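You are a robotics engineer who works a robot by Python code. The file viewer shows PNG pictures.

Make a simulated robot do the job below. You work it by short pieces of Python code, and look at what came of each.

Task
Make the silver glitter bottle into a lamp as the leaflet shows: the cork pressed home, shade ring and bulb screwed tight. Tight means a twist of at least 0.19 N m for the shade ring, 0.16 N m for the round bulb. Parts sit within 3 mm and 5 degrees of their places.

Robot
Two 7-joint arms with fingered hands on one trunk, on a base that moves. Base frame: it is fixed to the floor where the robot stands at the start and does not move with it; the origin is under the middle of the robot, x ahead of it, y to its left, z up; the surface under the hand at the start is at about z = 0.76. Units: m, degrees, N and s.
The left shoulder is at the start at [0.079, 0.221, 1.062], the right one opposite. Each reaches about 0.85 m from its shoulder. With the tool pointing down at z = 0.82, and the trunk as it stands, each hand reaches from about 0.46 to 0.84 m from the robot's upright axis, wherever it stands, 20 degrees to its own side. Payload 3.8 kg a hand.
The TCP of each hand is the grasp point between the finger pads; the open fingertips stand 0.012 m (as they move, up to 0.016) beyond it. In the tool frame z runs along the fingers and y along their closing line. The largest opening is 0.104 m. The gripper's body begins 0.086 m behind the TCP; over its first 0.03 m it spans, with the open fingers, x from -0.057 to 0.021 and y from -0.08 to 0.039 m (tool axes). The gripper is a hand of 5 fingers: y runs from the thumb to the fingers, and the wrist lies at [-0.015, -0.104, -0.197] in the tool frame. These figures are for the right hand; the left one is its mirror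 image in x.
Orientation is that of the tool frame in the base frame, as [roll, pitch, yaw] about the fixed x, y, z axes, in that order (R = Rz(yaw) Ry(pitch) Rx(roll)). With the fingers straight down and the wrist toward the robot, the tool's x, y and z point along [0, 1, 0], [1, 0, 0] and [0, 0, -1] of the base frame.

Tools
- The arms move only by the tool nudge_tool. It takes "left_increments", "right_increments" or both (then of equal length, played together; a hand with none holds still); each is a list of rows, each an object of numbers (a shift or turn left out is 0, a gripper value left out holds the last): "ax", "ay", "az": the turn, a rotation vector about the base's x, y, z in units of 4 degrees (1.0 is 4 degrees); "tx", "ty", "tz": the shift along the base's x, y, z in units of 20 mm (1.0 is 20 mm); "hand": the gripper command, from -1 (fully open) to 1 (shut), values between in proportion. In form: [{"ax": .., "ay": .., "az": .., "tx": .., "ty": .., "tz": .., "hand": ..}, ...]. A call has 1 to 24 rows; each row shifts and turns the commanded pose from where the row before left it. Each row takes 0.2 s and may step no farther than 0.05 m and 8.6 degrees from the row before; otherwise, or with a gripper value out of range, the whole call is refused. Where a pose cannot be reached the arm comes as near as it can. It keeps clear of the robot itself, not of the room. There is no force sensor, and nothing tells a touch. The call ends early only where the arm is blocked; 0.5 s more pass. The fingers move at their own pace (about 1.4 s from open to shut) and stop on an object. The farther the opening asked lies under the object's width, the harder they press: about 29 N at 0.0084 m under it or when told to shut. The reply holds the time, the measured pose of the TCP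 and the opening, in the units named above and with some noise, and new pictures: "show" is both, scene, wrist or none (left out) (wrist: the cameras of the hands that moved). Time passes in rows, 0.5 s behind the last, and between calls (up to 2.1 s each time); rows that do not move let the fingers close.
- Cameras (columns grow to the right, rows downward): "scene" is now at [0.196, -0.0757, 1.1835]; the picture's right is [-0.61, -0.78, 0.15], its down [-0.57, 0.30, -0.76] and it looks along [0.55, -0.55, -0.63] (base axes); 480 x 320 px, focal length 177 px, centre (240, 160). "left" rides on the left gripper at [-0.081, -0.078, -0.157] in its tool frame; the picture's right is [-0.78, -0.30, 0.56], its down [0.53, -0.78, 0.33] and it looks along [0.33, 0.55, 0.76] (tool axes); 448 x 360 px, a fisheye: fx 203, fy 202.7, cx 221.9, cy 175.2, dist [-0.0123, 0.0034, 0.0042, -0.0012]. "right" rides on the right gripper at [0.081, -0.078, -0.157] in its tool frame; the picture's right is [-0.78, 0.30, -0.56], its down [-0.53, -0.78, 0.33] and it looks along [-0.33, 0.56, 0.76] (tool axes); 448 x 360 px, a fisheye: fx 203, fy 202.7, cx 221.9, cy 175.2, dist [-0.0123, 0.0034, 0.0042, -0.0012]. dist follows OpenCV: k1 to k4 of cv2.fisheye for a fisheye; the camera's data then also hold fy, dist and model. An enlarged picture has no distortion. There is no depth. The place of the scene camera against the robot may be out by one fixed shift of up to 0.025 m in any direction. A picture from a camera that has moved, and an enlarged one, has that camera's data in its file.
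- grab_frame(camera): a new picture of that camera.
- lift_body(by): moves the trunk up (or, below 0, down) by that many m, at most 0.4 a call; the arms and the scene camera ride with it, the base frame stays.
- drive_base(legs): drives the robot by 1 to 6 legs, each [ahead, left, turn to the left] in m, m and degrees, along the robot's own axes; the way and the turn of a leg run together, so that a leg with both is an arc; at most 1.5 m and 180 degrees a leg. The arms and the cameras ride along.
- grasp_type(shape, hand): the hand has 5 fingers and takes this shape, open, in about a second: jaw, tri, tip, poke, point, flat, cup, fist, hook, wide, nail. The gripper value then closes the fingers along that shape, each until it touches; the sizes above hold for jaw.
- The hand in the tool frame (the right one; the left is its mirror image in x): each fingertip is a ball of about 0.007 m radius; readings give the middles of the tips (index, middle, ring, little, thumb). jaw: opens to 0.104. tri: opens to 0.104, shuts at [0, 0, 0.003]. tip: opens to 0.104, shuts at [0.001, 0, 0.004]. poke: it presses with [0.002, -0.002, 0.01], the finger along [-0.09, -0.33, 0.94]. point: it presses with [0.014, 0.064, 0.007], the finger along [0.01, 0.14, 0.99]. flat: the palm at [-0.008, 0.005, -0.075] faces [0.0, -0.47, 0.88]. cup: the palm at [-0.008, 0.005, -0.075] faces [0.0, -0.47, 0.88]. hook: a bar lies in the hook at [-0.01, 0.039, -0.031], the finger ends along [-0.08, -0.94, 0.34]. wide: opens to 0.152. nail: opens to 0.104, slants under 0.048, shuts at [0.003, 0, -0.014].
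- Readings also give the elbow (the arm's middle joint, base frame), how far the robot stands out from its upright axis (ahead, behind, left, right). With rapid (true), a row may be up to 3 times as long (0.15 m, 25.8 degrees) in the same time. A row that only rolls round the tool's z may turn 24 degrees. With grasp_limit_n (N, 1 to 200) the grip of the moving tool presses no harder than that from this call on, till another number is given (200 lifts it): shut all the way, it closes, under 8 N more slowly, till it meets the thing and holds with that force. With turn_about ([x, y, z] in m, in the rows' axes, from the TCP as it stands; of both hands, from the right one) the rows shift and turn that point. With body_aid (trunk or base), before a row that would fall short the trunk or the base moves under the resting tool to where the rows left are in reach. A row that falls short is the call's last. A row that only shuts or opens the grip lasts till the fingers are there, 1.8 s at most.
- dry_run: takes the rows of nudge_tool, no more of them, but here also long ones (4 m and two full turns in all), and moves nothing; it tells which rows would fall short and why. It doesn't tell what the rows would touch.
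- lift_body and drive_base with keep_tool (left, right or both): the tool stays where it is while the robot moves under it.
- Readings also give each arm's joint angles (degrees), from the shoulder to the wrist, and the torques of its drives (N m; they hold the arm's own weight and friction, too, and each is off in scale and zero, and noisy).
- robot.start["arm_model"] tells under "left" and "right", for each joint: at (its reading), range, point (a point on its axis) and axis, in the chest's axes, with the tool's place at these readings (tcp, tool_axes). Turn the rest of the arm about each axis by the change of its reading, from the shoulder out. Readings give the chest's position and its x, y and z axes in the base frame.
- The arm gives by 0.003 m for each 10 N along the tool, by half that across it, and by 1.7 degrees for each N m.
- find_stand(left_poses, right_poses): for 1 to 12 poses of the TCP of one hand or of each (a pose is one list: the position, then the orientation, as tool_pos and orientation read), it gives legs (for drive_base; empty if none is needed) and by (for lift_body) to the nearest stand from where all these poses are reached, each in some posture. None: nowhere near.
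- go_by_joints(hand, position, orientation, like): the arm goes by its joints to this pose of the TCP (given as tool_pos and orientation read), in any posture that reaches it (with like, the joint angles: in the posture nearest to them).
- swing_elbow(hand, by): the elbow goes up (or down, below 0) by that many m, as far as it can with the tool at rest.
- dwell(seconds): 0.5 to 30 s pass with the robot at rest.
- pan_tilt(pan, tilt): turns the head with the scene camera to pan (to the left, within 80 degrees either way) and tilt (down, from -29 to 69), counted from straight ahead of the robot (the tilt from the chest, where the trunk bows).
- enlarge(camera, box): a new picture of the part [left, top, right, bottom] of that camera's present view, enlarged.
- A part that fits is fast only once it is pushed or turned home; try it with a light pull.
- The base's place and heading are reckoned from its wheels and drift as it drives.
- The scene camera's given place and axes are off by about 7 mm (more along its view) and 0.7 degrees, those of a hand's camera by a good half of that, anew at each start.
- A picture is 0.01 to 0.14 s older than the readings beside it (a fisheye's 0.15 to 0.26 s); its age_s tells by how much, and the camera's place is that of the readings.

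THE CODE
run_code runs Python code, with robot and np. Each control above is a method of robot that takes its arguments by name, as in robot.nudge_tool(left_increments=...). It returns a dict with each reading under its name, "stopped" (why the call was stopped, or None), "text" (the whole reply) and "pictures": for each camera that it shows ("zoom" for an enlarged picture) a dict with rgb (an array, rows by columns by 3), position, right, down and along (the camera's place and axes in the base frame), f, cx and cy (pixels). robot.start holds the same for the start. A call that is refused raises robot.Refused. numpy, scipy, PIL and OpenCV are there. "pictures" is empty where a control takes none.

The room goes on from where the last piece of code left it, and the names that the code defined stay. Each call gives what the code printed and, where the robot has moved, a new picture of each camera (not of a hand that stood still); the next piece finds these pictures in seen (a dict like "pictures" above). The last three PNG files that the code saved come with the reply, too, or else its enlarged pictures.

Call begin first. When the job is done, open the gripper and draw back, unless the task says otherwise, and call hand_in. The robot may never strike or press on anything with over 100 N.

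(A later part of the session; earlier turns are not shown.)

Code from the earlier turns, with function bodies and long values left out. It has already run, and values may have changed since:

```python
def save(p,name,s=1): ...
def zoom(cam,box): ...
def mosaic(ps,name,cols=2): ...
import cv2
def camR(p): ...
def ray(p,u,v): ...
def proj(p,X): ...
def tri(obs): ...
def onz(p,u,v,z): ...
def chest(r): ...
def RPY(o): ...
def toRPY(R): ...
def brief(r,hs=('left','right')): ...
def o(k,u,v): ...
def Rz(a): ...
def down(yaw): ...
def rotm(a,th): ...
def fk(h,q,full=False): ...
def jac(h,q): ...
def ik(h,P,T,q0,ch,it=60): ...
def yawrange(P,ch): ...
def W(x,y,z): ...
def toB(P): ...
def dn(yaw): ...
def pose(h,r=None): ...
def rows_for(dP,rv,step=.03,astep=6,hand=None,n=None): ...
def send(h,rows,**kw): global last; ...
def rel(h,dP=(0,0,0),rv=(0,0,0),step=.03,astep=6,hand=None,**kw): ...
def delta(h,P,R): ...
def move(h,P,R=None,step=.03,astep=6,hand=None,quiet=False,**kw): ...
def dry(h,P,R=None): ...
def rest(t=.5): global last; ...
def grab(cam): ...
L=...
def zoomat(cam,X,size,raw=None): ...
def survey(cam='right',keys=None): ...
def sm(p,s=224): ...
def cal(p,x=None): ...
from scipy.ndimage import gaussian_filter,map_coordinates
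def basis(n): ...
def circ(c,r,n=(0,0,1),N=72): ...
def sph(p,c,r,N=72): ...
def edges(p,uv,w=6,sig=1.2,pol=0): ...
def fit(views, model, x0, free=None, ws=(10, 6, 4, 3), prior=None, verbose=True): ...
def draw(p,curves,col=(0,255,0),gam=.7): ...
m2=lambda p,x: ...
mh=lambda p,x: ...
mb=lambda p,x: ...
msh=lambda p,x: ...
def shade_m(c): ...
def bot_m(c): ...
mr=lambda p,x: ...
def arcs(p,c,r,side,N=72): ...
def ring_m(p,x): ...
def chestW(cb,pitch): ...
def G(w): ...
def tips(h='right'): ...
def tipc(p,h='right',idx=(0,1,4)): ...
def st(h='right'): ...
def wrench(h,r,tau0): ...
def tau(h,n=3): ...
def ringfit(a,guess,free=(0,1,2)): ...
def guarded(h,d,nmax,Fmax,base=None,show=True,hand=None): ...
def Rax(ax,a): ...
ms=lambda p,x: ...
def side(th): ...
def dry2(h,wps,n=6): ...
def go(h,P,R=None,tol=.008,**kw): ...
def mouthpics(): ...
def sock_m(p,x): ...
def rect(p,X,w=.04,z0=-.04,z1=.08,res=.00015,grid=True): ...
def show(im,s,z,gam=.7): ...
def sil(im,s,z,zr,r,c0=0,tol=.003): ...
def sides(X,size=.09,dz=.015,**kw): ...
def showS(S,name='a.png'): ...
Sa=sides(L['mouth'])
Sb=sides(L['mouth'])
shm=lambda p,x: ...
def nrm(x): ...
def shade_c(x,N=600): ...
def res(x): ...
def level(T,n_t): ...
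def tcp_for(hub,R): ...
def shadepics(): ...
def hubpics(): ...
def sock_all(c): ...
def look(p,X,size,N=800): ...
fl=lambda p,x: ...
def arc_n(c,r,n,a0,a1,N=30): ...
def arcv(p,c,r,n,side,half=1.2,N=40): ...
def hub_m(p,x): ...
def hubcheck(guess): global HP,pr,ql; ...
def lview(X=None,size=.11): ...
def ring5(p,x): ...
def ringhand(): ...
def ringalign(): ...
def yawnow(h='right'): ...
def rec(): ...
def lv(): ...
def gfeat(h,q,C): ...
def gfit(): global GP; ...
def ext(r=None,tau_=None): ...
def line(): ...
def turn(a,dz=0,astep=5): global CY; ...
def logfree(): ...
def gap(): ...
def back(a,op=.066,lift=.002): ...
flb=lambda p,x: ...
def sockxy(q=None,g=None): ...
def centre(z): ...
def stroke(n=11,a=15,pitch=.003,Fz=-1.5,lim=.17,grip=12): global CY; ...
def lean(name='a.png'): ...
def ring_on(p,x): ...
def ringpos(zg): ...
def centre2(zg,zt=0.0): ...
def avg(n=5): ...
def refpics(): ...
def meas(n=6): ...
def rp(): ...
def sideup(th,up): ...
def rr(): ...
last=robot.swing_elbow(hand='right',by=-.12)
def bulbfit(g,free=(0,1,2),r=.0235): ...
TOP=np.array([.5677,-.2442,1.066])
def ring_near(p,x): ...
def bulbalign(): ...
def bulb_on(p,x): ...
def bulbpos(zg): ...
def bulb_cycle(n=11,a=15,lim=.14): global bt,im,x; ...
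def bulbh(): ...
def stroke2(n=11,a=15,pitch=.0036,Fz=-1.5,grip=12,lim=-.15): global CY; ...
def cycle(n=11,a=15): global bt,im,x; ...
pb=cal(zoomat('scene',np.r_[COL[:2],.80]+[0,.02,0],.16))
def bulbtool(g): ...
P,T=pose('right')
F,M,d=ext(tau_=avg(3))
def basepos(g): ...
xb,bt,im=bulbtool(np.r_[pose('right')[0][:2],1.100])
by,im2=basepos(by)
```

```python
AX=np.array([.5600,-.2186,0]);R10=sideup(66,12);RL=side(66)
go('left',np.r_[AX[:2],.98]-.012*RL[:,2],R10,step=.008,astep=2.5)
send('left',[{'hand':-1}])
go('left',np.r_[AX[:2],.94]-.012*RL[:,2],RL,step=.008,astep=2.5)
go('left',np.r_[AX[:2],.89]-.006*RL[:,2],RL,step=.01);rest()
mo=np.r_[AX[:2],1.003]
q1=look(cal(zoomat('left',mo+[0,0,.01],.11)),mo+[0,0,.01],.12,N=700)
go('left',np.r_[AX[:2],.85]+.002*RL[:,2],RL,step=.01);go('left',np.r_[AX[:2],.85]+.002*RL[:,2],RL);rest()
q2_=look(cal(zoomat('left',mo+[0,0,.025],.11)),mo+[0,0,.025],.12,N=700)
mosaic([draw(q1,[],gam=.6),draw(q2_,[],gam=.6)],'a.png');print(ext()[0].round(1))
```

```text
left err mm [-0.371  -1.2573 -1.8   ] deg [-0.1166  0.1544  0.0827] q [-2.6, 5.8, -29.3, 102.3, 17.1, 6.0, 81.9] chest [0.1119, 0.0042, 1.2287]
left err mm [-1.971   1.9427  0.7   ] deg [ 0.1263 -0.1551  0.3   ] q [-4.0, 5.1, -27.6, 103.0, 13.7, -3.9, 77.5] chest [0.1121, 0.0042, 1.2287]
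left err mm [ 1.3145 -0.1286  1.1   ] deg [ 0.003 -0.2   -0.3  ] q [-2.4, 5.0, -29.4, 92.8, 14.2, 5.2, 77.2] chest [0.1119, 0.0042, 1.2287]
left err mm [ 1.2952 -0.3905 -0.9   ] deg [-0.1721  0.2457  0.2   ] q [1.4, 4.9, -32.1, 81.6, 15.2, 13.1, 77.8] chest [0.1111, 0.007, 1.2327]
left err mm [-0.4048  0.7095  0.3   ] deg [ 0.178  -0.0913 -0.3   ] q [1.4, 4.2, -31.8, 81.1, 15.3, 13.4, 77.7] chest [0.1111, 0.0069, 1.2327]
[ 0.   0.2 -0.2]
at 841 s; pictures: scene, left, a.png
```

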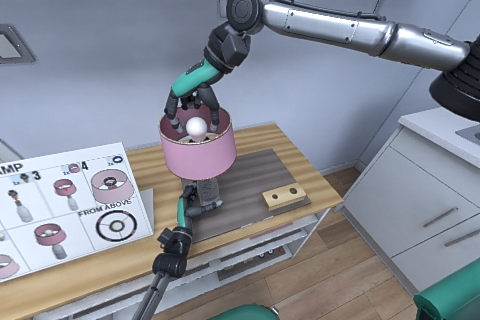

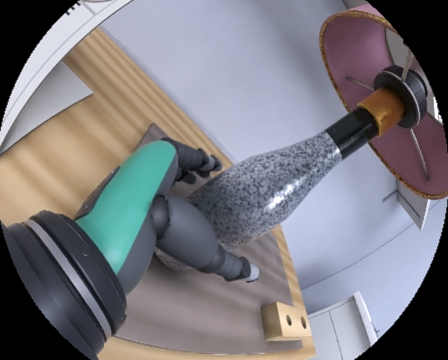

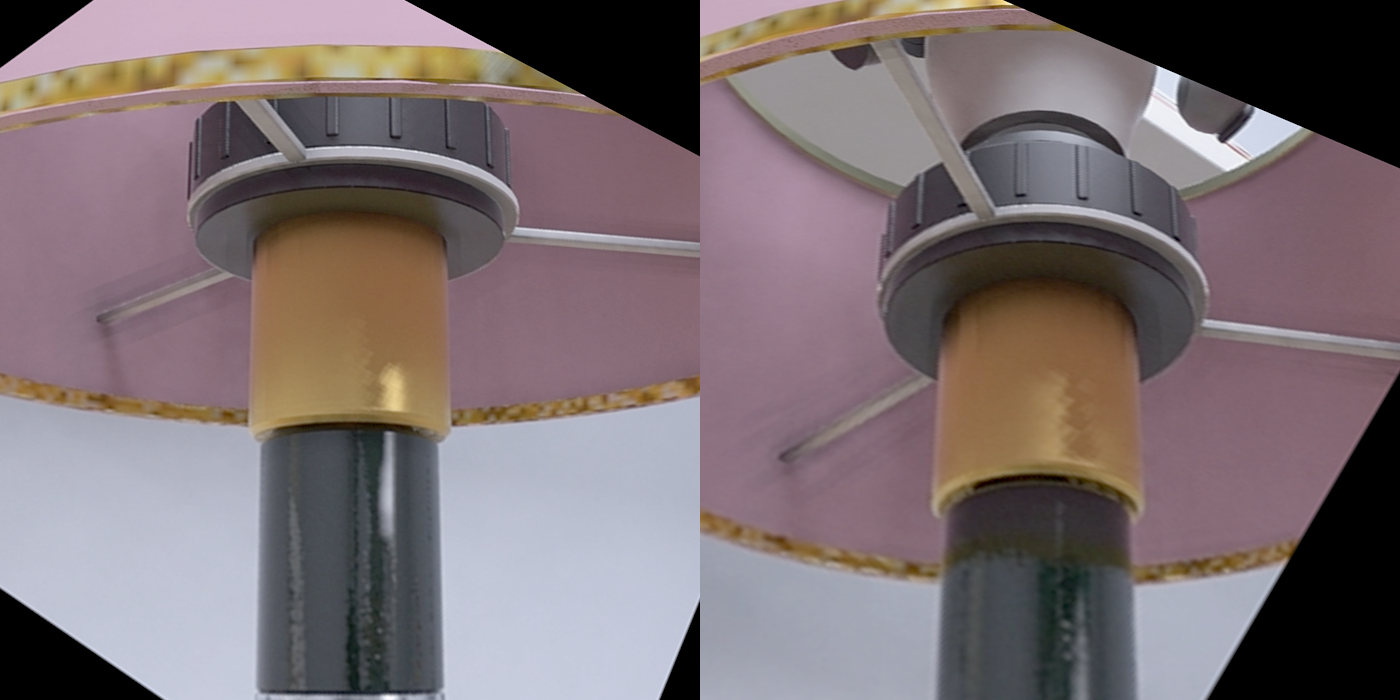

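```python
send('left',[{'hand':G(.075)}]);send('left',[{'hand':1}],grasp_limit_n=6);rest(1.5);send('left',[{'hand':1}],grasp_limit_n=18);rest(1);st('left');print(last['left_fingertips'])
def seat(mo):
    p=cal(zoomat('left',mo-[0,0,.005],.08));return rect(p,mo,w=.04,z0=-.04,z1=.08)
Sn=seat(mo)
def prof(S_,c):
    im,e,s_,z=S_;m=np.abs(s_-c)<.002;return z,im[:,m].astype(float).mean(1)
out=[]
for S_,c in((Sa['left'],.004),(Sb['left'],.003),(Sn,-.001)):
    z,pf=prof(S_,c);g=np.linalg.norm(np.gradient(gaussian_filter(pf,(1,0)),axis=0),axis=1)
    pk=[i for i in range(2,len(z)-2) if g[i]>=g[i-2:i+3].max() and g[i]>5];print([(round(z[i]*1000,1),int(g[i])) for i in pk])
mosaic([show(S_[0],S_[2],S_[3]) for S_ in(Sa['left'],Sb['left'],Sn)],'a.png',3)
```

```text
[0.5606, -0.2215, 0.8497] [65.4, 89.8, -18.6] w 0.0602 tau [7.5, -3.01, 1.69, 7.11, -0.05, 0.89, 0.05]
[[-0.0059, 0.0384, 0.0039], [0.011, 0.038, 0.0043], [0.0277, 0.0391, 0.0007], [0.0427, 0.0396, -0.0105], [0.0004, -0.0377, 0.0036]]
[(np.float64(79.4), 36), (np.float64(77.0), 36), (np.float64(76.0), 35), (np.float64(73.6), 37), (np.float64(72.5), 36), (np.float64(70.3), 36), (np.float64(69.1), 38), (np.float64(66.8), 38), (np.float64(65.6), 39), (np.float64(63.7), 38), (np.float64(59.2), 28), (np.float64(13.9), 9), (np.float64(13.0), 14), (np.float64(11.3), 19), (np.float64(10.4), 5), (np.float64(-32.6), 5), (np.float64(-33.5), 37), (np.float64(-34.7), 7), (np.float64(-37.3), 5), (np.float64(-39.5), 6)]
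[(np.float64(79.7), 38), (np.float64(77.5), 37), (np.float64(76.4), 34), (np.float64(74.0), 36), (np.float64(73.1), 33), (np.float64(70.7), 36), (np.float64(69.7), 34), (np.float64(67.4), 35), (np.float64(66.2), 34), (np.float64(64.0), 34), (np.float64(62.9), 38), (np.float64(61.1), 40), (np.float64(56.8), 27), (np.float64(12.2), 9), (np.float64(11.3), 15), (np.float64(9.7), 19), (np.float64(-34.6), 38), (np.float64(-35.6), 6), (np.float64(-38.3), 5)]
[(np.float64(50.2), 5), (np.float64(49.4), 8), (np.float64(48.8), 5), (np.float64(4.9), 8), (np.float64(4.1), 10), (np.float64(2.5), 34), (np.float64(1.0), 11)]
at 849 s; pictures: scene, left, a.png
```

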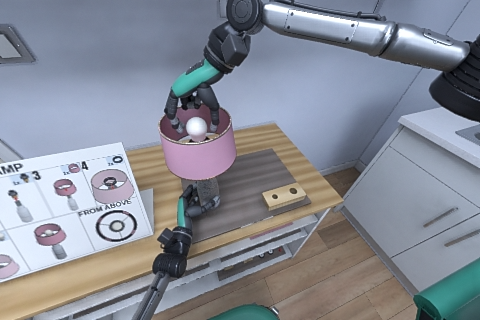

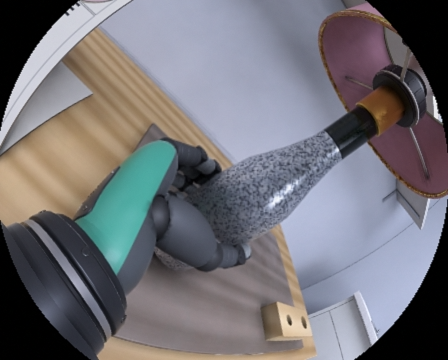

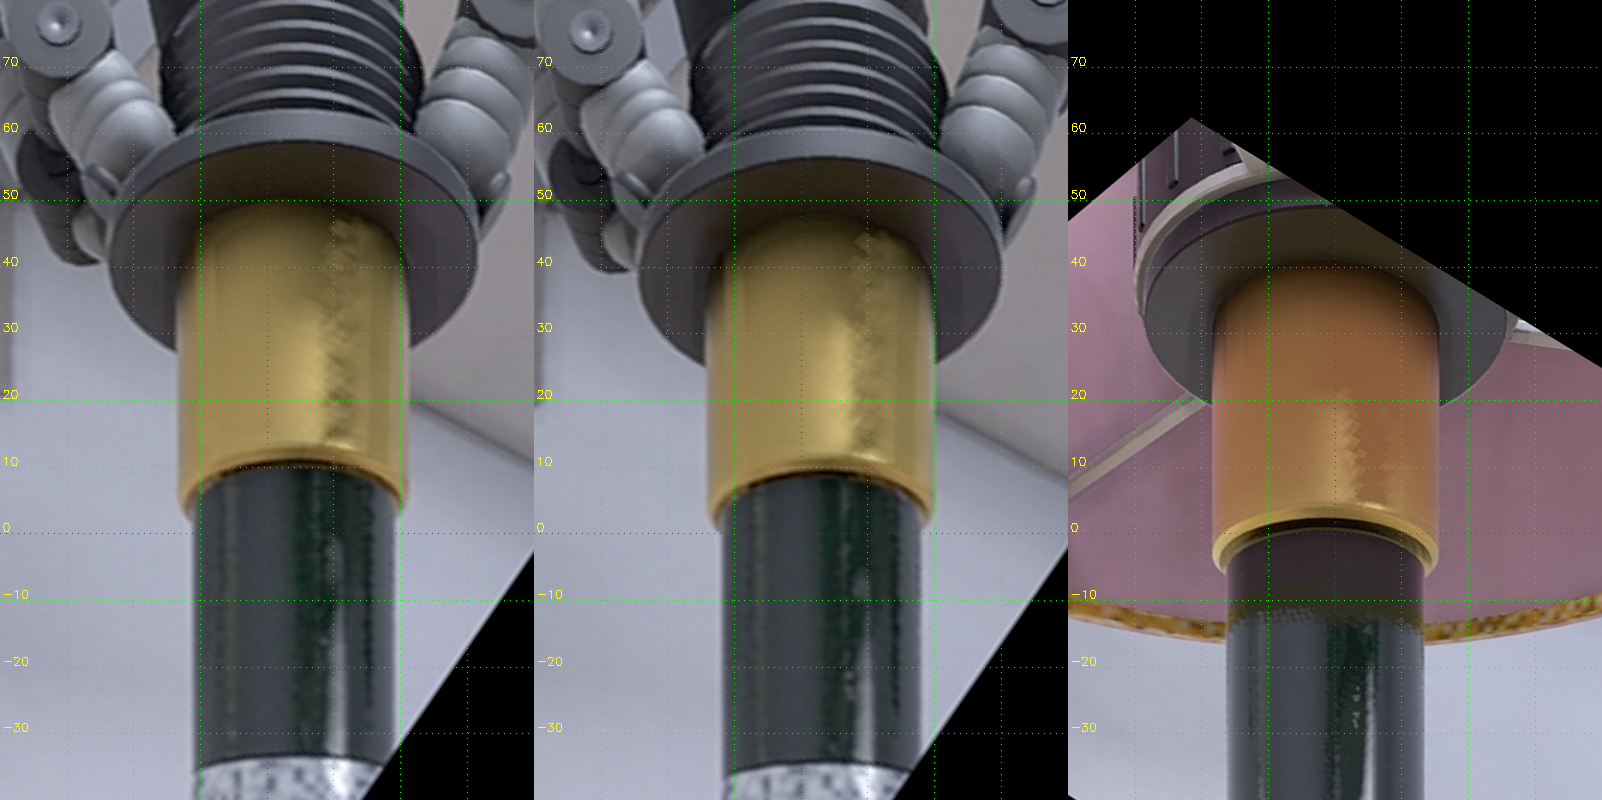

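```python
def seatgap(mo,name=None):
    rest();p=cal(zoomat('left',mo-[0,0,.018],.085));S_=rect(p,mo+[0,0,-.008],w=.04,z0=-.05,z1=.05)
    im,e,s_,z=S_;c,wd=sil(im,s_,z,(-.028,-.018),.0148,0,.005);z,pf=prof(S_,c/1000)
    g=np.linalg.norm(np.gradient(gaussian_filter(pf,(1,0)),axis=0),axis=1)
    pk=[i for i in range(2,len(z)-2) if g[i]>=g[i-2:i+3].max() and g[i]>5];print('neck width',wd,[(round(float(z[i])*1000,1),int(g[i])) for i in pk])
    if name: save(show(im,s_,z),name)
seatgap(mo,'a.png')
print(sil(Sa['left'][0],Sa['left'][2],Sa['left'][3],(-.028,-.018),.0148,.004),sil(Sb['left'][0],Sb['left'][2],Sb['left'][3],(-.028,-.018),.0148,.003))
```

```text
neck width 29.7 [(12.8, 7), (12.1, 9), (10.4, 28), (8.9, 8), (-33.2, 6), (-34.0, 36), (-35.0, 9), (-45.8, 5), (-49.4, 5)]
(np.float64(4.02), np.float64(30.15)) (np.float64(3.12), np.float64(29.85))
at 850 s; pictures: scene, a.png
```

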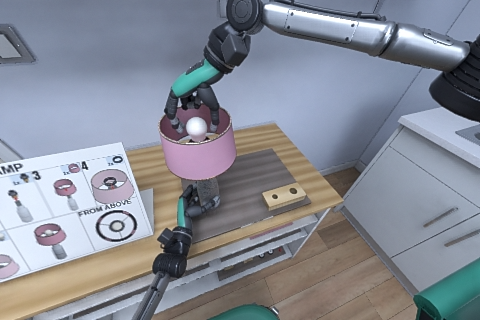

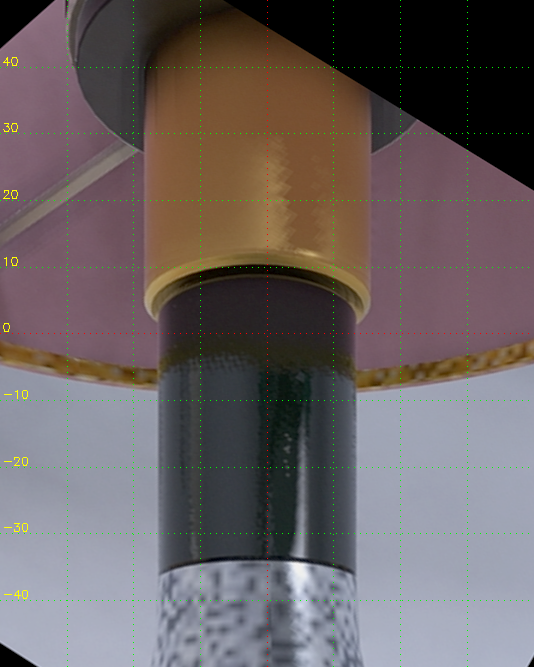

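```python
def both(dP,step=.004):
    global last
    rows=rows_for(dP,[0,0,0],step);last=robot.nudge_tool(left_increments=rows,right_increments=rows);assert not last['stopped']
tl0=tau('left',3)
both((0,0,.005),.0025);print(wrench('left',last,tl0)[0].round(1))
both((.0085,-.0285,0),.003);print(wrench('left',last,tl0)[0].round(1),ext()[0].round(1))
both((0,0,-.005),.0017);print(wrench('left',last,tl0)[0].round(1),ext()[0].round(1))
send('left',[{'hand':G(w)} for w in(.06,.063,.067,.072,.08)]+[{'hand':G(.08)}]);rest(1.5)
xb,bt,im=bulbtool(np.r_[pose('right')[0][:2],1.100]);by,im2=basepos(by+[.0085,-.0285]);mosaic([im,im2],'a.png');st();st('left')
```

```text
[ 3.7 -4.9  7. ]
[ 4.  -7.4  7.4] [-0.8 -0.1  0.6]
[ 4.5 -8.3  4. ] [ 0.2  0.8 -0.7]
fit [ 0.5685 -0.2498  1.1002] med px 0.23 n 49
bulb in tool [-5.3 -1.9  4.5]
fit [ 0.5634 -0.2489] med px 0.7 n 39
[0.5654, -0.2451, 1.1047] [-180.0, -0.1, 142.5] w 0.0583 tau [16.03, 0.38, 7.75, -1.98, 0.32, 0.59, -0.11]
[0.5696, -0.2506, 0.8504] [-26.6, 89.8, -110.7] w 0.0795 tau [8.29, -5.22, 0.9, 7.56, -0.25, 0.96, -0.14]
at 861 s; pictures: scene, right, left, a.png
```

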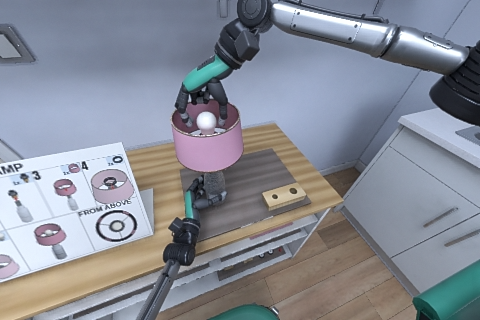

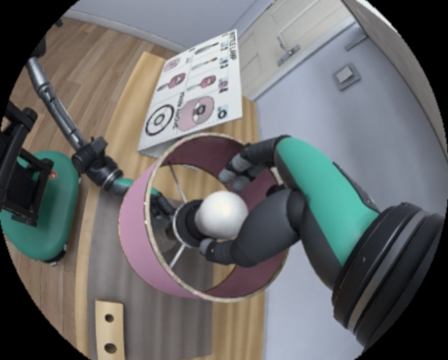

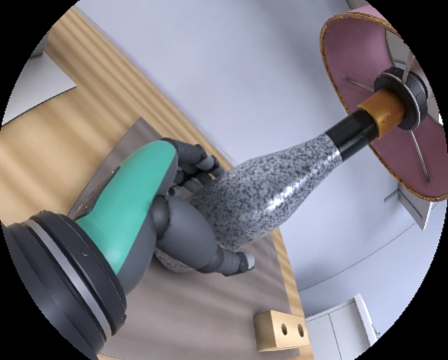

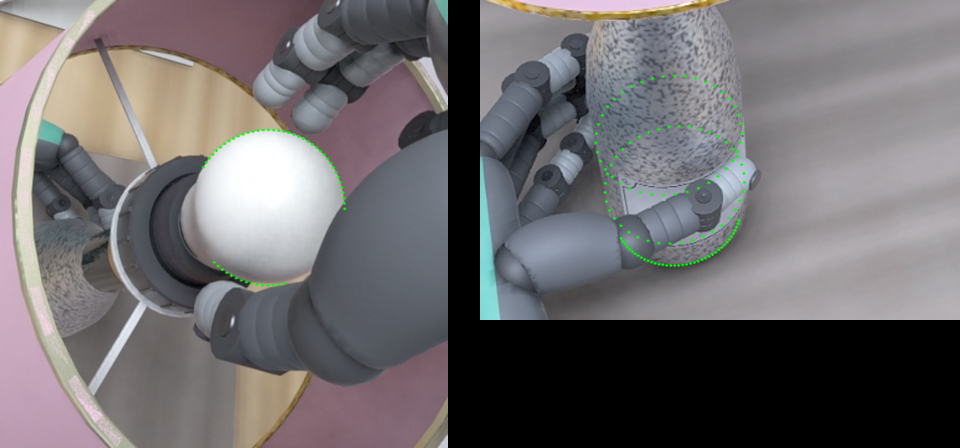

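```python
send('left',[{'hand':1}],grasp_limit_n=6);rest(1.5);send('left',[{'hand':1}],grasp_limit_n=20);rest(1)
P,T=pose('right');rel('right',T@(bt-[0,0,.005]),step=.003)
CY=yawnow();turn(115-CY,astep=6)
TOP[:2]=xb[:2];L['top']=TOP.copy();PL0=pose('left')[0]
def sideview(): return draw(look(cal(zoomat('left',TOP+[0,0,-.005],.09)),TOP+[0,0,-.01],.10,N=560),[],gam=.6)
def recentre():
    global xb,bt
    xb,bt,im=bulbtool(np.r_[pose('right')[0][:2],xb[2]]);assert np.linalg.norm(bt-[0,0,.005])<.007,'bulb not where expected'
    P,T=pose('right');rel('right',T@(bt-[0,0,.005]),step=.003);return cv2.resize(im,(560,560))
pics=[recentre(),sideview()]
done,ang=stroke2(n=14,a=11,lim=-.11);print(done,ang);rest();pics.append(sideview());mosaic(pics,'a.png',3)
```

```text
fit [ 0.5703 -0.2486  1.1007] med px 0.21 n 46
bulb in tool [-1.   4.   5.6]
yaw 114.8 lag -0.20 P [ 2.6  3.1 37.8] F [-0.   0.1  1. ] M [0.15 0.01 0.04] d7 -0.03 w 0.0405 L [-0.1  0.1  0. ]
yaw 103.9 lag -0.10 P [ 2.5  1.3 38.1] F [-0.1  1.2 -0.2] M [-0.01 -0.11 -0.1 ] d7 0.03 w 0.0388 L [0.  0.3 0. ]
yaw 92.9 lag -0.10 P [ 2.1  1.1 37.8] F [-1.   1.2 -1. ] M [-0.02 -0.11 -0.11] d7 0.07 w 0.0388 L [-0.1  0.3 -0.1]
yaw 82.1 lag 0.10 P [ 2.5  0.6 37.7] F [ 0.3  1.1 -0.3] M [0.04 0.07 0.1 ] d7 -0.01 w 0.0386 L [ 0.   0.3 -0.1]
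yaw 71.0 lag -0.00 P [ 1.   2.9 37.4] F [-0.5  1.  -1.4] M [ 0.05 -0.08 -0.03] d7 0.03 w 0.0394 L [-0.1  0.3 -0.1]
yaw 60.2 lag 0.20 P [ 1.1  2.6 37.4] F [ 0.1  1.2 -1.4] M [-0.02 -0.12 -0.14] d7 0.08 w 0.0391 L [ 0.   0.3 -0.1]
yaw 48.7 lag -0.30 P [ 1.6  1.6 35.9] F [-0.2  0.8 -0.6] M [-0.07 -0.11 -0.15] d7 0.07 w 0.0387 L [ 0.   0.3 -0.1]
yaw 38.0 lag -0.00 P [ 1.9  1.7 35.8] F [-0.   1.6 -0.6] M [-0.21 -0.06 -0.19] d7 0.08 w 0.0387 L [ 0.   0.3 -0.1]
   avg F [ 0.2  0.9 -0.4] M [ 0.    0.01 -0.01] d7 0.04
yaw 26.9 lag -0.10 P [ 1.7  1.3 35.6] F [ 0.3  0.4 -0.8] M [ 0.03 -0.08 -0.01] d7 0.03 w 0.0391 L [ 0.   0.3 -0.1]
yaw 15.9 lag -0.10 P [ 2.1  0.4 36.1] F [ 0.1  0.2 -1. ] M [0.1  0.02 0.05] d7 0.02 w 0.0389 L [0.  0.2 0. ]
yaw 4.8 lag -0.20 P [ 3.4  0.  35.3] F [ 0.3  1.1 -0.6] M [-0.14 -0.02 -0.16] d7 0.08 w 0.0394 L [ 0.   0.2 -0.1]
yaw -6.2 lag -0.20 P [ 3.5  1.4 35.5] F [ 0.6  1.  -0.5] M [-0.04  0.01 -0.08] d7 0.08 w 0.039 L [0.1 0.2 0. ]
yaw -17.1 lag -0.10 P [ 1.9  0.8 35.3] F [ 0.9  0.7 -2. ] M [ 0.03  0.14 -0.13] d7 0.09 w 0.039 L [ 0.   0.2 -0.3]
yaw -28.0 lag -0.00 P [ 1.9  0.4 35. ] F [-0.4  0.8 -2.8] M [-0.03 -0.11 -0.04] d7 0.04 w 0.039 L [ 0.   0.1 -0.3]
yaw -39.2 lag -0.20 P [ 1.4  0.6 35. ] F [-1.   1.6 -1. ] M [-0.03 -0.02 -0.09] d7 0.04 w 0.039 L [ 0.1  0.2 -0.3]
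False 154
at 887 s; pictures: scene, right, left, a.png
```

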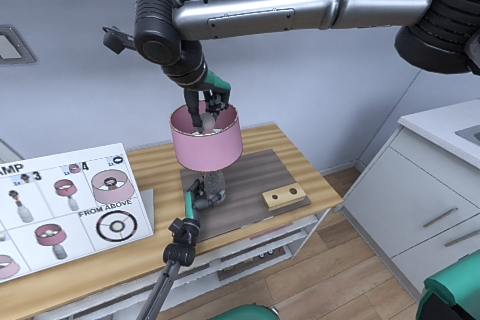

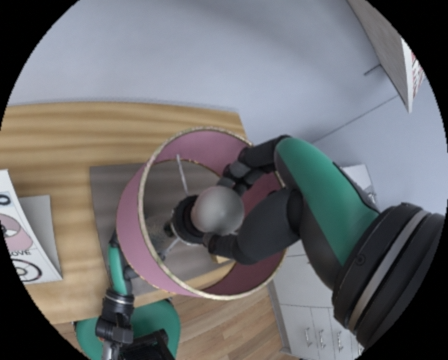

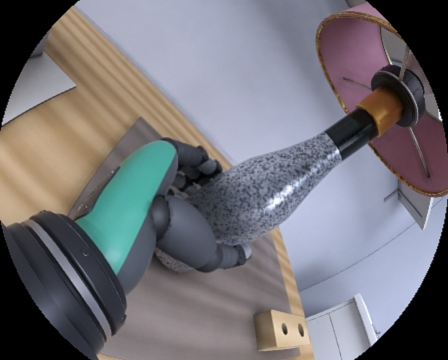

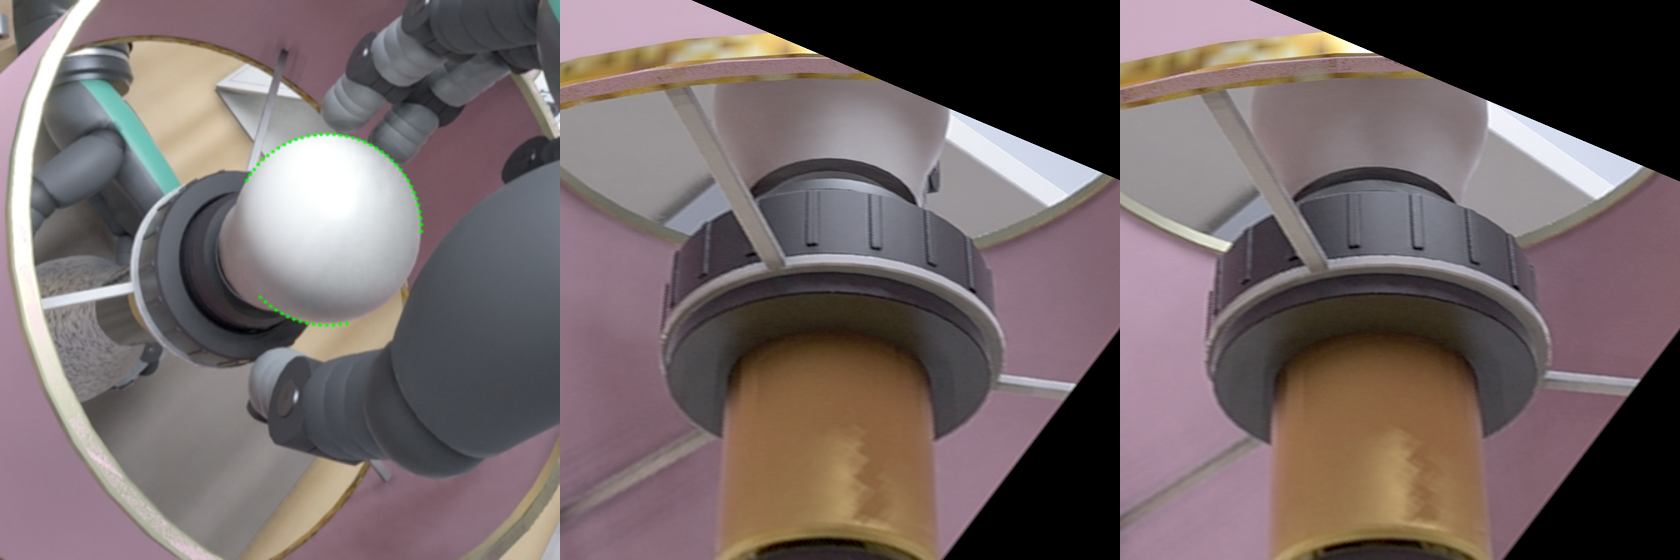

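```python
back(ang,op=.058,lift=.0005);xb[2]-=.0015
pics=[recentre(),sideview()]
done,ang=stroke2(n=14,a=11,lim=-.11);print(done,ang);rest();pics.append(sideview());mosaic(pics,'a.png',3)
```

```text
grav resid [0.329 0.344 0.16  0.194 0.051 0.06  0.034]
fit [ 0.5732 -0.2483  1.0975] med px 0.24 n 47
bulb in tool [-2.1 -0.   3.5]
yaw 114.7 lag -0.30 P [ 3.9 -0.6 35.2] F [ 0.1 -0.1  1.4] M [ 0.03 -0.09 -0.03] d7 -0.02 w 0.0401 L [ 0.2  0.  -0.1]
yaw 103.8 lag -0.20 P [ 4.  -0.7 35. ] F [-0.  -0.3 -0.4] M [ 0.   -0.13 -0.13] d7 0.02 w 0.0395 L [ 0.1  0.  -0.1]
yaw 92.8 lag -0.20 P [ 3.8 -0.8 34.7] F [-0.   0.1 -1.2] M [-0.09 -0.12 -0.16] d7 0.04 w 0.0395 L [ 0.  -0.1 -0.1]
yaw 81.8 lag -0.20 P [ 5.   1.3 36.3] F [ 0.6  1.  -0.9] M [-0.14 -0.01 -0.07] d7 0.02 w 0.0391 L [ 0.1  0.  -0.1]
yaw 70.9 lag -0.10 P [ 5.1  1.6 35.8] F [ 0.6  0.3 -1.4] M [0.15 0.05 0.1 ] d7 -0.02 w 0.0379 L [ 0.1  0.1 -0.1]
yaw 60.0 lag 0.00 P [ 4.3  1.3 34.2] F [ 0.7  0.4 -0.8] M [-0.03  0.08  0.03] d7 -0.01 w 0.0379 L [ 0.1  0.1 -0.1]
yaw 48.7 lag -0.30 P [ 4.2  0.9 34.1] F [ 0.8 -0.4 -1.1] M [ 0.08 -0.07  0.01] d7 -0.02 w 0.0386 L [ 0.   0.  -0.1]
yaw 37.8 lag -0.20 P [ 4.4  1.3 33.9] F [ 0.5  0.5 -0.3] M [-0.08  0.09  0.01] d7 -0.02 w 0.0386 L [0.1 0.2 0.1]
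yaw 26.7 lag -0.30 P [ 5.   0.7 34.3] F [-0.4 -0.2 -2. ] M [ 0.02 -0.07  0.  ] d7 -0.02 w 0.0386 L [0.1 0.2 0.1]
yaw 15.6 lag -0.40 P [ 4.9  0.3 34.2] F [ 0.3  0.9 -0.3] M [-0.13  0.   -0.1 ] d7 0.04 w 0.039 L [0.1 0.1 0. ]
yaw 4.6 lag -0.40 P [ 4.8  0.4 33.9] F [ 0.3  1.1 -2.5] M [-0.14 -0.08 -0.15] d7 0.07 w 0.0387 L [0.  0.2 0. ]
yaw -6.3 lag -0.30 P [ 4.9  0.9 33.9] F [-0.   0.9 -0.7] M [ 0.05  0.14 -0.03] d7 0.03 w 0.0386 L [0.1 0.3 0. ]
yaw -17.5 lag -0.50 P [ 2.9 -0.3 34. ] F [ 0.6  0.5 -2.3] M [-0.04  0.07 -0.11] d7 0.05 w 0.0386 L [-0.1  0.2  0. ]
yaw -28.1 lag -0.10 P [ 3.1 -0.1 33.9] F [ 1.1  0.9 -2. ] M [-0.03  0.17 -0.16] d7 0.07 w 0.0386 L [0.  0.3 0. ]
yaw -39.5 lag -0.50 P [ 3.2 -0.3 34. ] F [ 0.9  0.7 -0.3] M [ 0.01  0.11 -0.12] d7 0.08 w 0.0382 L [0.1 0.2 0. ]
False 154
at 912 s; pictures: scene, a.png
```

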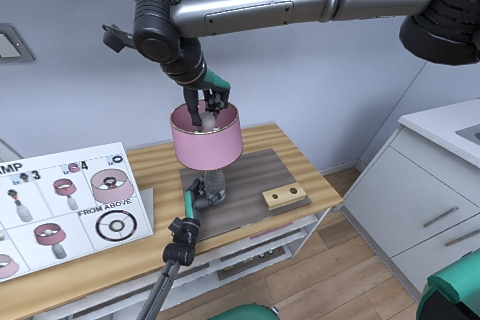

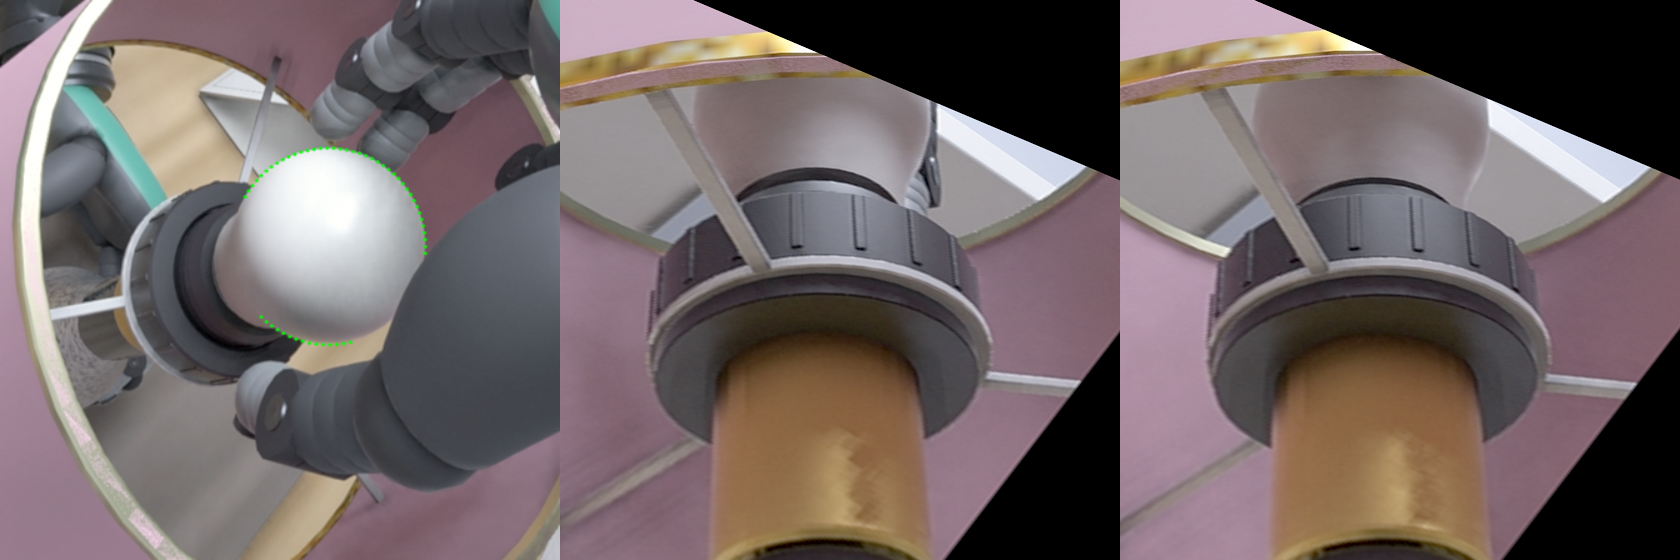

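```python
back(ang,op=.058,lift=.0005);xb[2]-=.0015
pics=[recentre(),sideview()]
done,ang=stroke2(n=17,a=9,lim=-.10);print(done,ang);rest();pics.append(sideview());mosaic(pics,'a.png',3)
```

```text
grav resid [0.325 0.342 0.157 0.195 0.052 0.059 0.034]
fit [ 0.5732 -0.2479  1.0981] med px 0.24 n 48
bulb in tool [-1.2  2.3  1.2]
yaw 114.6 lag -0.40 P [ 4.2  2.2 37.9] F [-0.3 -0.1  0.7] M [ 0.11 -0.01  0.03] d7 -0.02 w 0.04 L [ 0.1  0.1 -0.2]
yaw 105.8 lag -0.20 P [ 5.5  1.6 36.6] F [ 0.1  1.  -0.8] M [-0.14 -0.04 -0.03] d7 -0.00 w 0.0386 L [ 0.2  0.1 -0.2]
yaw 96.5 lag -0.50 P [ 3.7  1.6 38. ] F [-0.3  1.2 -0.9] M [-0.03 -0.07 -0.1 ] d7 0.06 w 0.0383 L [-0.1  0.1 -0.2]
yaw 87.9 lag -0.10 P [ 4.1  1.9 37.6] F [-1.   0.4 -1.1] M [ 0.03 -0.1  -0.  ] d7 -0.02 w 0.0384 L [ 0.1  0.1 -0.2]
yaw 78.6 lag -0.40 P [ 4.1  1.1 37.6] F [ 0.   0.3 -1.2] M [-0.    0.07 -0.04] d7 0.06 w 0.0388 L [-0.1  0.1 -0.2]
yaw 69.8 lag -0.20 P [ 5.2  3.3 35.3] F [-0.8  0.8  3.2] M [-0.07 -0.15 -0.16] d7 0.10 w 0.0386 L [ 0.1  0.2 -0.2]
yaw 60.5 lag -0.50 P [ 5.5  0.9 34.8] F [-0.2  0.6  1.8] M [-0.05 -0.16 -0.15] d7 0.08 w 0.0385 L [ 0.2  0.1 -0.3]
yaw 51.8 lag -0.20 P [ 6.1  1.5 34.4] F [0.4 1.1 0. ] M [-0.07  0.06  0.  ] d7 0.02 w 0.038 L [ 0.2  0.2 -0.2]
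yaw 42.6 lag -0.40 P [ 5.8  1.5 33.9] F [ 0.1  1.3 -3.1] M [-0.01 -0.13 -0.09] d7 0.05 w 0.0381 L [ 0.1  0.2 -0.2]
yaw 33.5 lag -0.50 P [ 6.1  1.5 33.9] F [ 0.1  1.2 -1.2] M [-0.1   0.04 -0.04] d7 0.01 w 0.0375 L [ 0.1  0.4 -0.1]
yaw 24.9 lag -0.10 P [ 5.1  1.7 32.4] F [ 0.   1.  -4.4] M [ 0.04 -0.01  0.01] d7 0.01 w 0.0379 L [ 0.   0.3 -0.1]
yaw 15.5 lag -0.50 P [ 5.5  1.  34.9] F [ 1.3  2.  -1.4] M [-0.11 -0.05 -0.1 ] d7 0.09 w 0.0371 L [0.2 0.3 0.1]
yaw 6.5 lag -0.50 P [ 5.1  1.  34.7] F [ 1.1  1.  -0.5] M [-0.02  0.08 -0.1 ] d7 0.10 w 0.0372 L [0.1 0.4 0.2]
yaw -2.4 lag -0.40 P [ 4.5  0.8 32.9] F [0.  0.6 0.2] M [0.14 0.08 0.06] d7 0.03 w 0.037 L [0.2 0.3 0.1]
yaw -11.6 lag -0.60 P [ 4.2  0.7 32.5] F [-0.1  1.2  0.5] M [-0.02  0.14 -0.07] d7 0.03 w 0.0367 L [0.1 0.3 0.2]
yaw -20.5 lag -0.50 P [ 4.7  0.9 32.4] F [ 1.1  1.2 -0.5] M [-0.03  0.15 -0.15] d7 0.09 w 0.037 L [0.3 0.4 0.2]
yaw -29.4 lag -0.40 P [ 3.9  0.3 31.7] F [ 0.5  1.3 -1.5] M [-0.12 -0.02 -0.11] d7 0.07 w 0.0379 L [0.3 0.3 0.2]
yaw -38.2 lag -0.20 P [ 4.5 -0.4 32.2] F [ 1.9  0.8 -0.9] M [-0.    0.11 -0.  ] d7 0.01 w 0.0367 L [0.1 0.3 0.2]
False 153
at 941 s; pictures: scene, a.png
```

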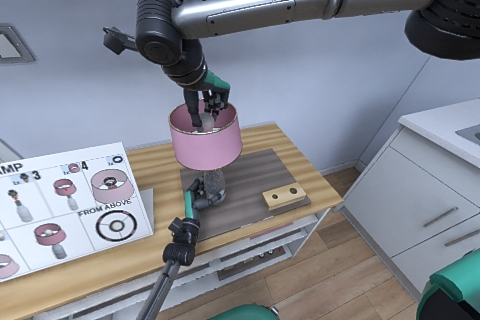

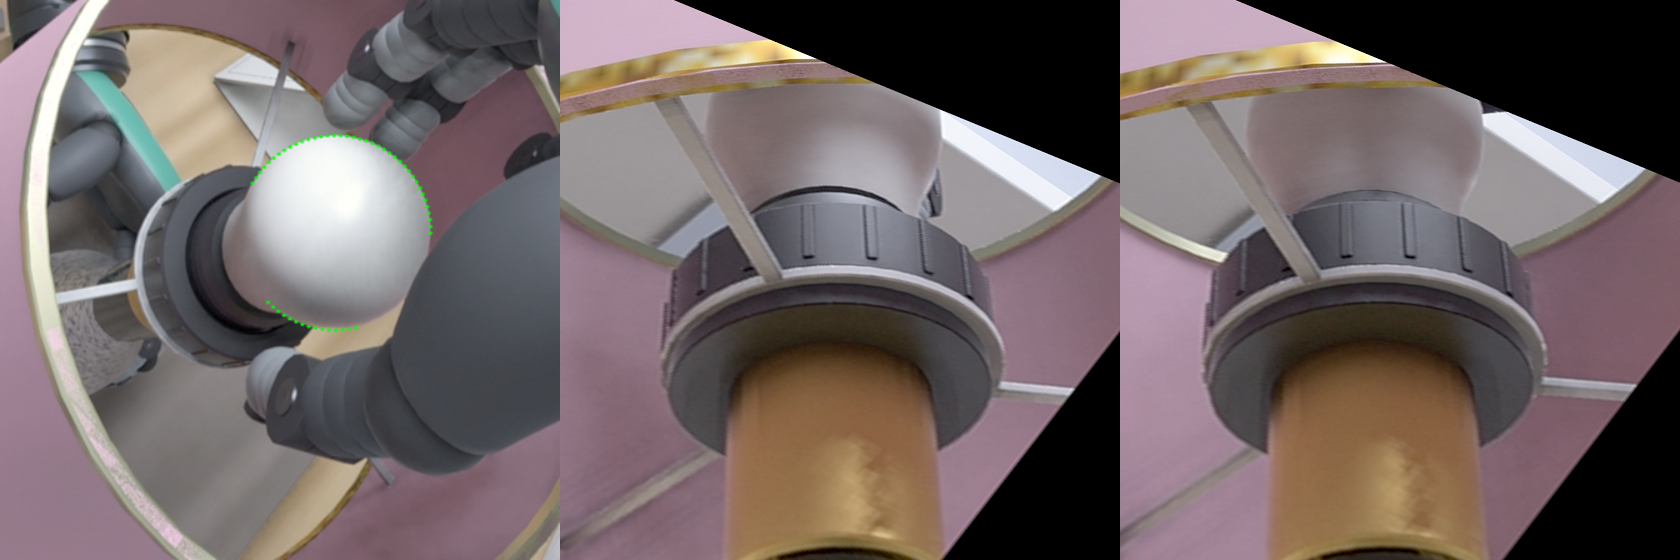

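```python
back(ang,op=.062,lift=.0005);xb[2]-=.0015
send('left',[{'hand':G(w)} for w in(.06,.063,.067,.072)]+[{'hand':G(.072)}]);rest(1.5)
send('left',[{'hand':1}],grasp_limit_n=6);rest(1.5);send('left',[{'hand':1}],grasp_limit_n=20);rest(1)
pics=[recentre(),sideview()]
done,ang=stroke2(n=17,a=9,lim=-.10);print(done,ang);rest();pics.append(sideview());mosaic(pics,'a.png',3)
```

```text
grav resid [0.338 0.341 0.154 0.195 0.052 0.058 0.033]
fit [ 0.5722 -0.2493  1.0965] med px 0.19 n 48
bulb in tool [1.1 1.5 2.7]
yaw 114.7 lag -0.30 P [ 2.5 -0.7 34.8] F [ 0.4 -0.4  3.5] M [-0.09  0.03  0.03] d7 0.02 w 0.0383 L [ 0.1 -0.3 -0.3]
yaw 105.4 lag -0.60 P [ 2.2  2.4 34. ] F [-0.  -0.1  1.8] M [ 0.01 -0.12 -0.08] d7 0.01 w 0.0383 L [ 0.   0.  -0.3]
yaw 96.7 lag -0.30 P [ 3.4  1.3 33.4] F [ 0.3 -0.4  1.6] M [-0.03  0.09  0.01] d7 0.04 w 0.0383 L [ 0.   0.  -0.4]
yaw 87.8 lag -0.20 P [ 3.4  1.5 33. ] F [-0.2  0.3 -1.2] M [-0.04 -0.14 -0.14] d7 0.03 w 0.0387 L [ 0.   0.  -0.3]
yaw 78.5 lag -0.50 P [ 2.3 -0.4 33.3] F [-0.1  0.3 -1.3] M [-0.03 -0.12 -0.13] d7 0.03 w 0.0387 L [ 0.1  0.  -0.4]
yaw 69.7 lag -0.30 P [ 2.5  0.1 33.1] F [ 0.4  1.  -1.3] M [-0.16 -0.01 -0.15] d7 0.07 w 0.0388 L [ 0.   0.1 -0.4]
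yaw 60.9 lag -0.10 P [ 2.6 -0.2 32.9] F [ 0.2  0.4 -1.4] M [-0.01 -0.09 -0.11] d7 0.04 w 0.0391 L [ 0.1  0.  -0.4]
yaw 51.8 lag -0.20 P [ 4.8  3.3 32. ] F [ 0.6  0.3 -4.6] M [ 0.09 -0.02 -0.06] d7 0.04 w 0.0391 L [ 0.1  0.1 -0.6]
yaw 42.4 lag -0.60 P [ 3.8  1.5 32. ] F [-0.1  0.6 -1.7] M [ 0.05 -0.08 -0.01] d7 0.03 w 0.0391 L [ 0.   0.  -0.4]
yaw 33.6 lag -0.40 P [ 3.7  1.3 32.1] F [-0.2  1.3 -1.5] M [-0.17  0.02 -0.12] d7 0.04 w 0.0387 L [ 0.   0.1 -0.3]
yaw 24.7 lag -0.30 P [ 3.1  0.4 32. ] F [-1.6  0.3 -0.3] M [0.04 0.11 0.04] d7 -0.01 w 0.0384 L [-0.1  0.1 -0.4]
yaw 15.6 lag -0.40 P [ 3.  -0.1 32.3] F [-0.2  0.4  1.6] M [-0.03 -0.05 -0.08] d7 0.08 w 0.0386 L [ 0.   0.  -0.3]
yaw 6.9 lag -0.10 P [ 3.5  0.2 32.1] F [ 0.2  0.9 -0.3] M [-0.15 -0.   -0.24] d7 0.13 w 0.0383 L [ 0.   0.1 -0.3]
   avg F [ 0.3 -0.  -0.2] M [ 0.05  0.06 -0.05] d7 0.06
yaw -2.3 lag -0.30 P [ 3.4 -1.3 31.4] F [ 1.1 -0.  -2.5] M [-0.02  0.1  -0.19] d7 0.12 w 0.0383 L [-0.1  0.2 -0.3]
   avg F [ 0.4  0.5 -2.2] M [ 0.01  0.06 -0.15] d7 0.12
True 117
at 976 s; pictures: scene, right, a.png
```

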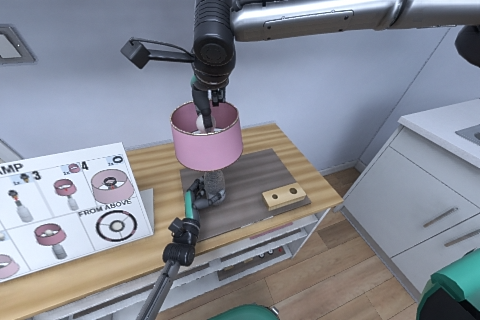

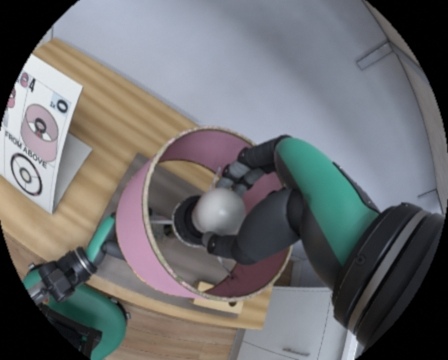

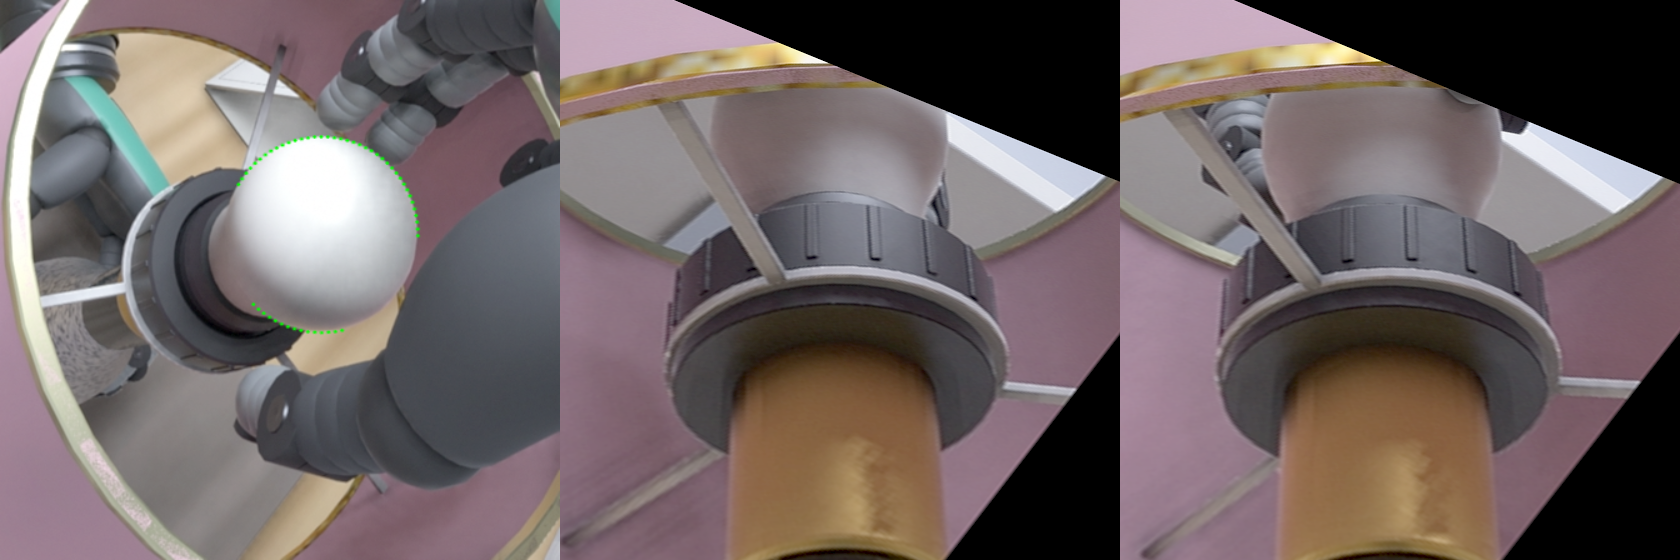

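```python
back(80,op=.062,lift=.0005);xb[2]-=.001
send('left',[{'hand':G(w)} for w in(.06,.063,.067,.075,.09)]+[{'hand':-1}]);rest(1.5)
im=recentre();AX=np.r_[xb[:2],0];print(AX)
b0=avg(8);d0=ext(tau_=b0)[2];print('free resid',d0.round(2))
send('right',[{'hand':1}],grasp_limit_n=7);rest(1);print(ext(tau_=avg(2)-d0)[0].round(1))
RC=sideup(66,24);COL=np.r_[AX[:2],1.019];TOP[:2]=AX[:2]
go('left',np.r_[AX[:2],.90]-.008*RL[:,2],RL,step=.012)
go('left',np.r_[AX[:2],.945]-.012*RL[:,2],RL,step=.01,hand=G(.075))
go('left',np.r_[AX[:2],.98]-.012*RL[:,2],R10,step=.008,astep=2.5,hand=G(.056))
go('left',COL-[0,0,.008]-.005*RL[:,2],RC,step=.008,astep=2.5);rest()
print(ext(tau_=avg(2)-d0)[0].round(1));print(((tips('left')-COL)@RL*1000).round(1))
mosaic([im,draw(look(cal(zoomat('left',COL,.2)),COL,.16,N=560),[],gam=.6),cv2.resize(draw(zoomat('right',COL+[0,0,.01],.13),[],gam=.55),(560,560))],'a.png',3)
```

```text
grav resid [0.35  0.338 0.155 0.2   0.052 0.06  0.033]
fit [ 0.5714 -0.2511  1.0953] med px 0.23 n 47
bulb in tool [-0.9 -1.8  2.8]
[ 0.5714 -0.2511  0.    ]
free resid [ 0.02  0.01 -0.06  0.05 -0.01 -0.01 -0.  ]
[-0.1 -0.6  1.2]
left err mm [-0.1085  0.6849  0.8   ] deg [ 0.233 -0.189  0.1  ] q [2.1, 0.7, -30.0, 87.1, 13.6, 4.5, 76.5] chest [0.1106, 0.0062, 1.2348]
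left err mm [ 1.7012 -1.6342  0.3   ] deg [-0.3405  0.2099  0.1   ] q [-0.3, 0.0, -28.0, 97.1, 13.0, -4.0, 75.0] chest [0.1107, 0.0062, 1.2348]
left err mm [ 0.0012  0.3658 -1.    ] deg [ 0.0114 -0.1242  0.1131] q [2.0, 0.9, -30.3, 94.5, 17.8, 7.0, 79.4] chest [0.1108, 0.0063, 1.2348]
left err mm [-3.0157  0.0992  0.    ] deg [-0.0126  0.1214 -0.4259] q [5.1, -1.2, -32.3, 90.3, 20.0, 18.1, 83.4] chest [0.1122, 0.0062, 1.2288]
[ 0.  -0.5  1.4]
[[  0.7  38.   -3.4]
 [ 16.8  37.9   4.2]
 [ 33.2  39.9   6.8]
 [ 51.1  40.5   1.7]
 [  6.3 -32.8  -2.1]]
at 1001 s; pictures: scene, right, left, a.png
```

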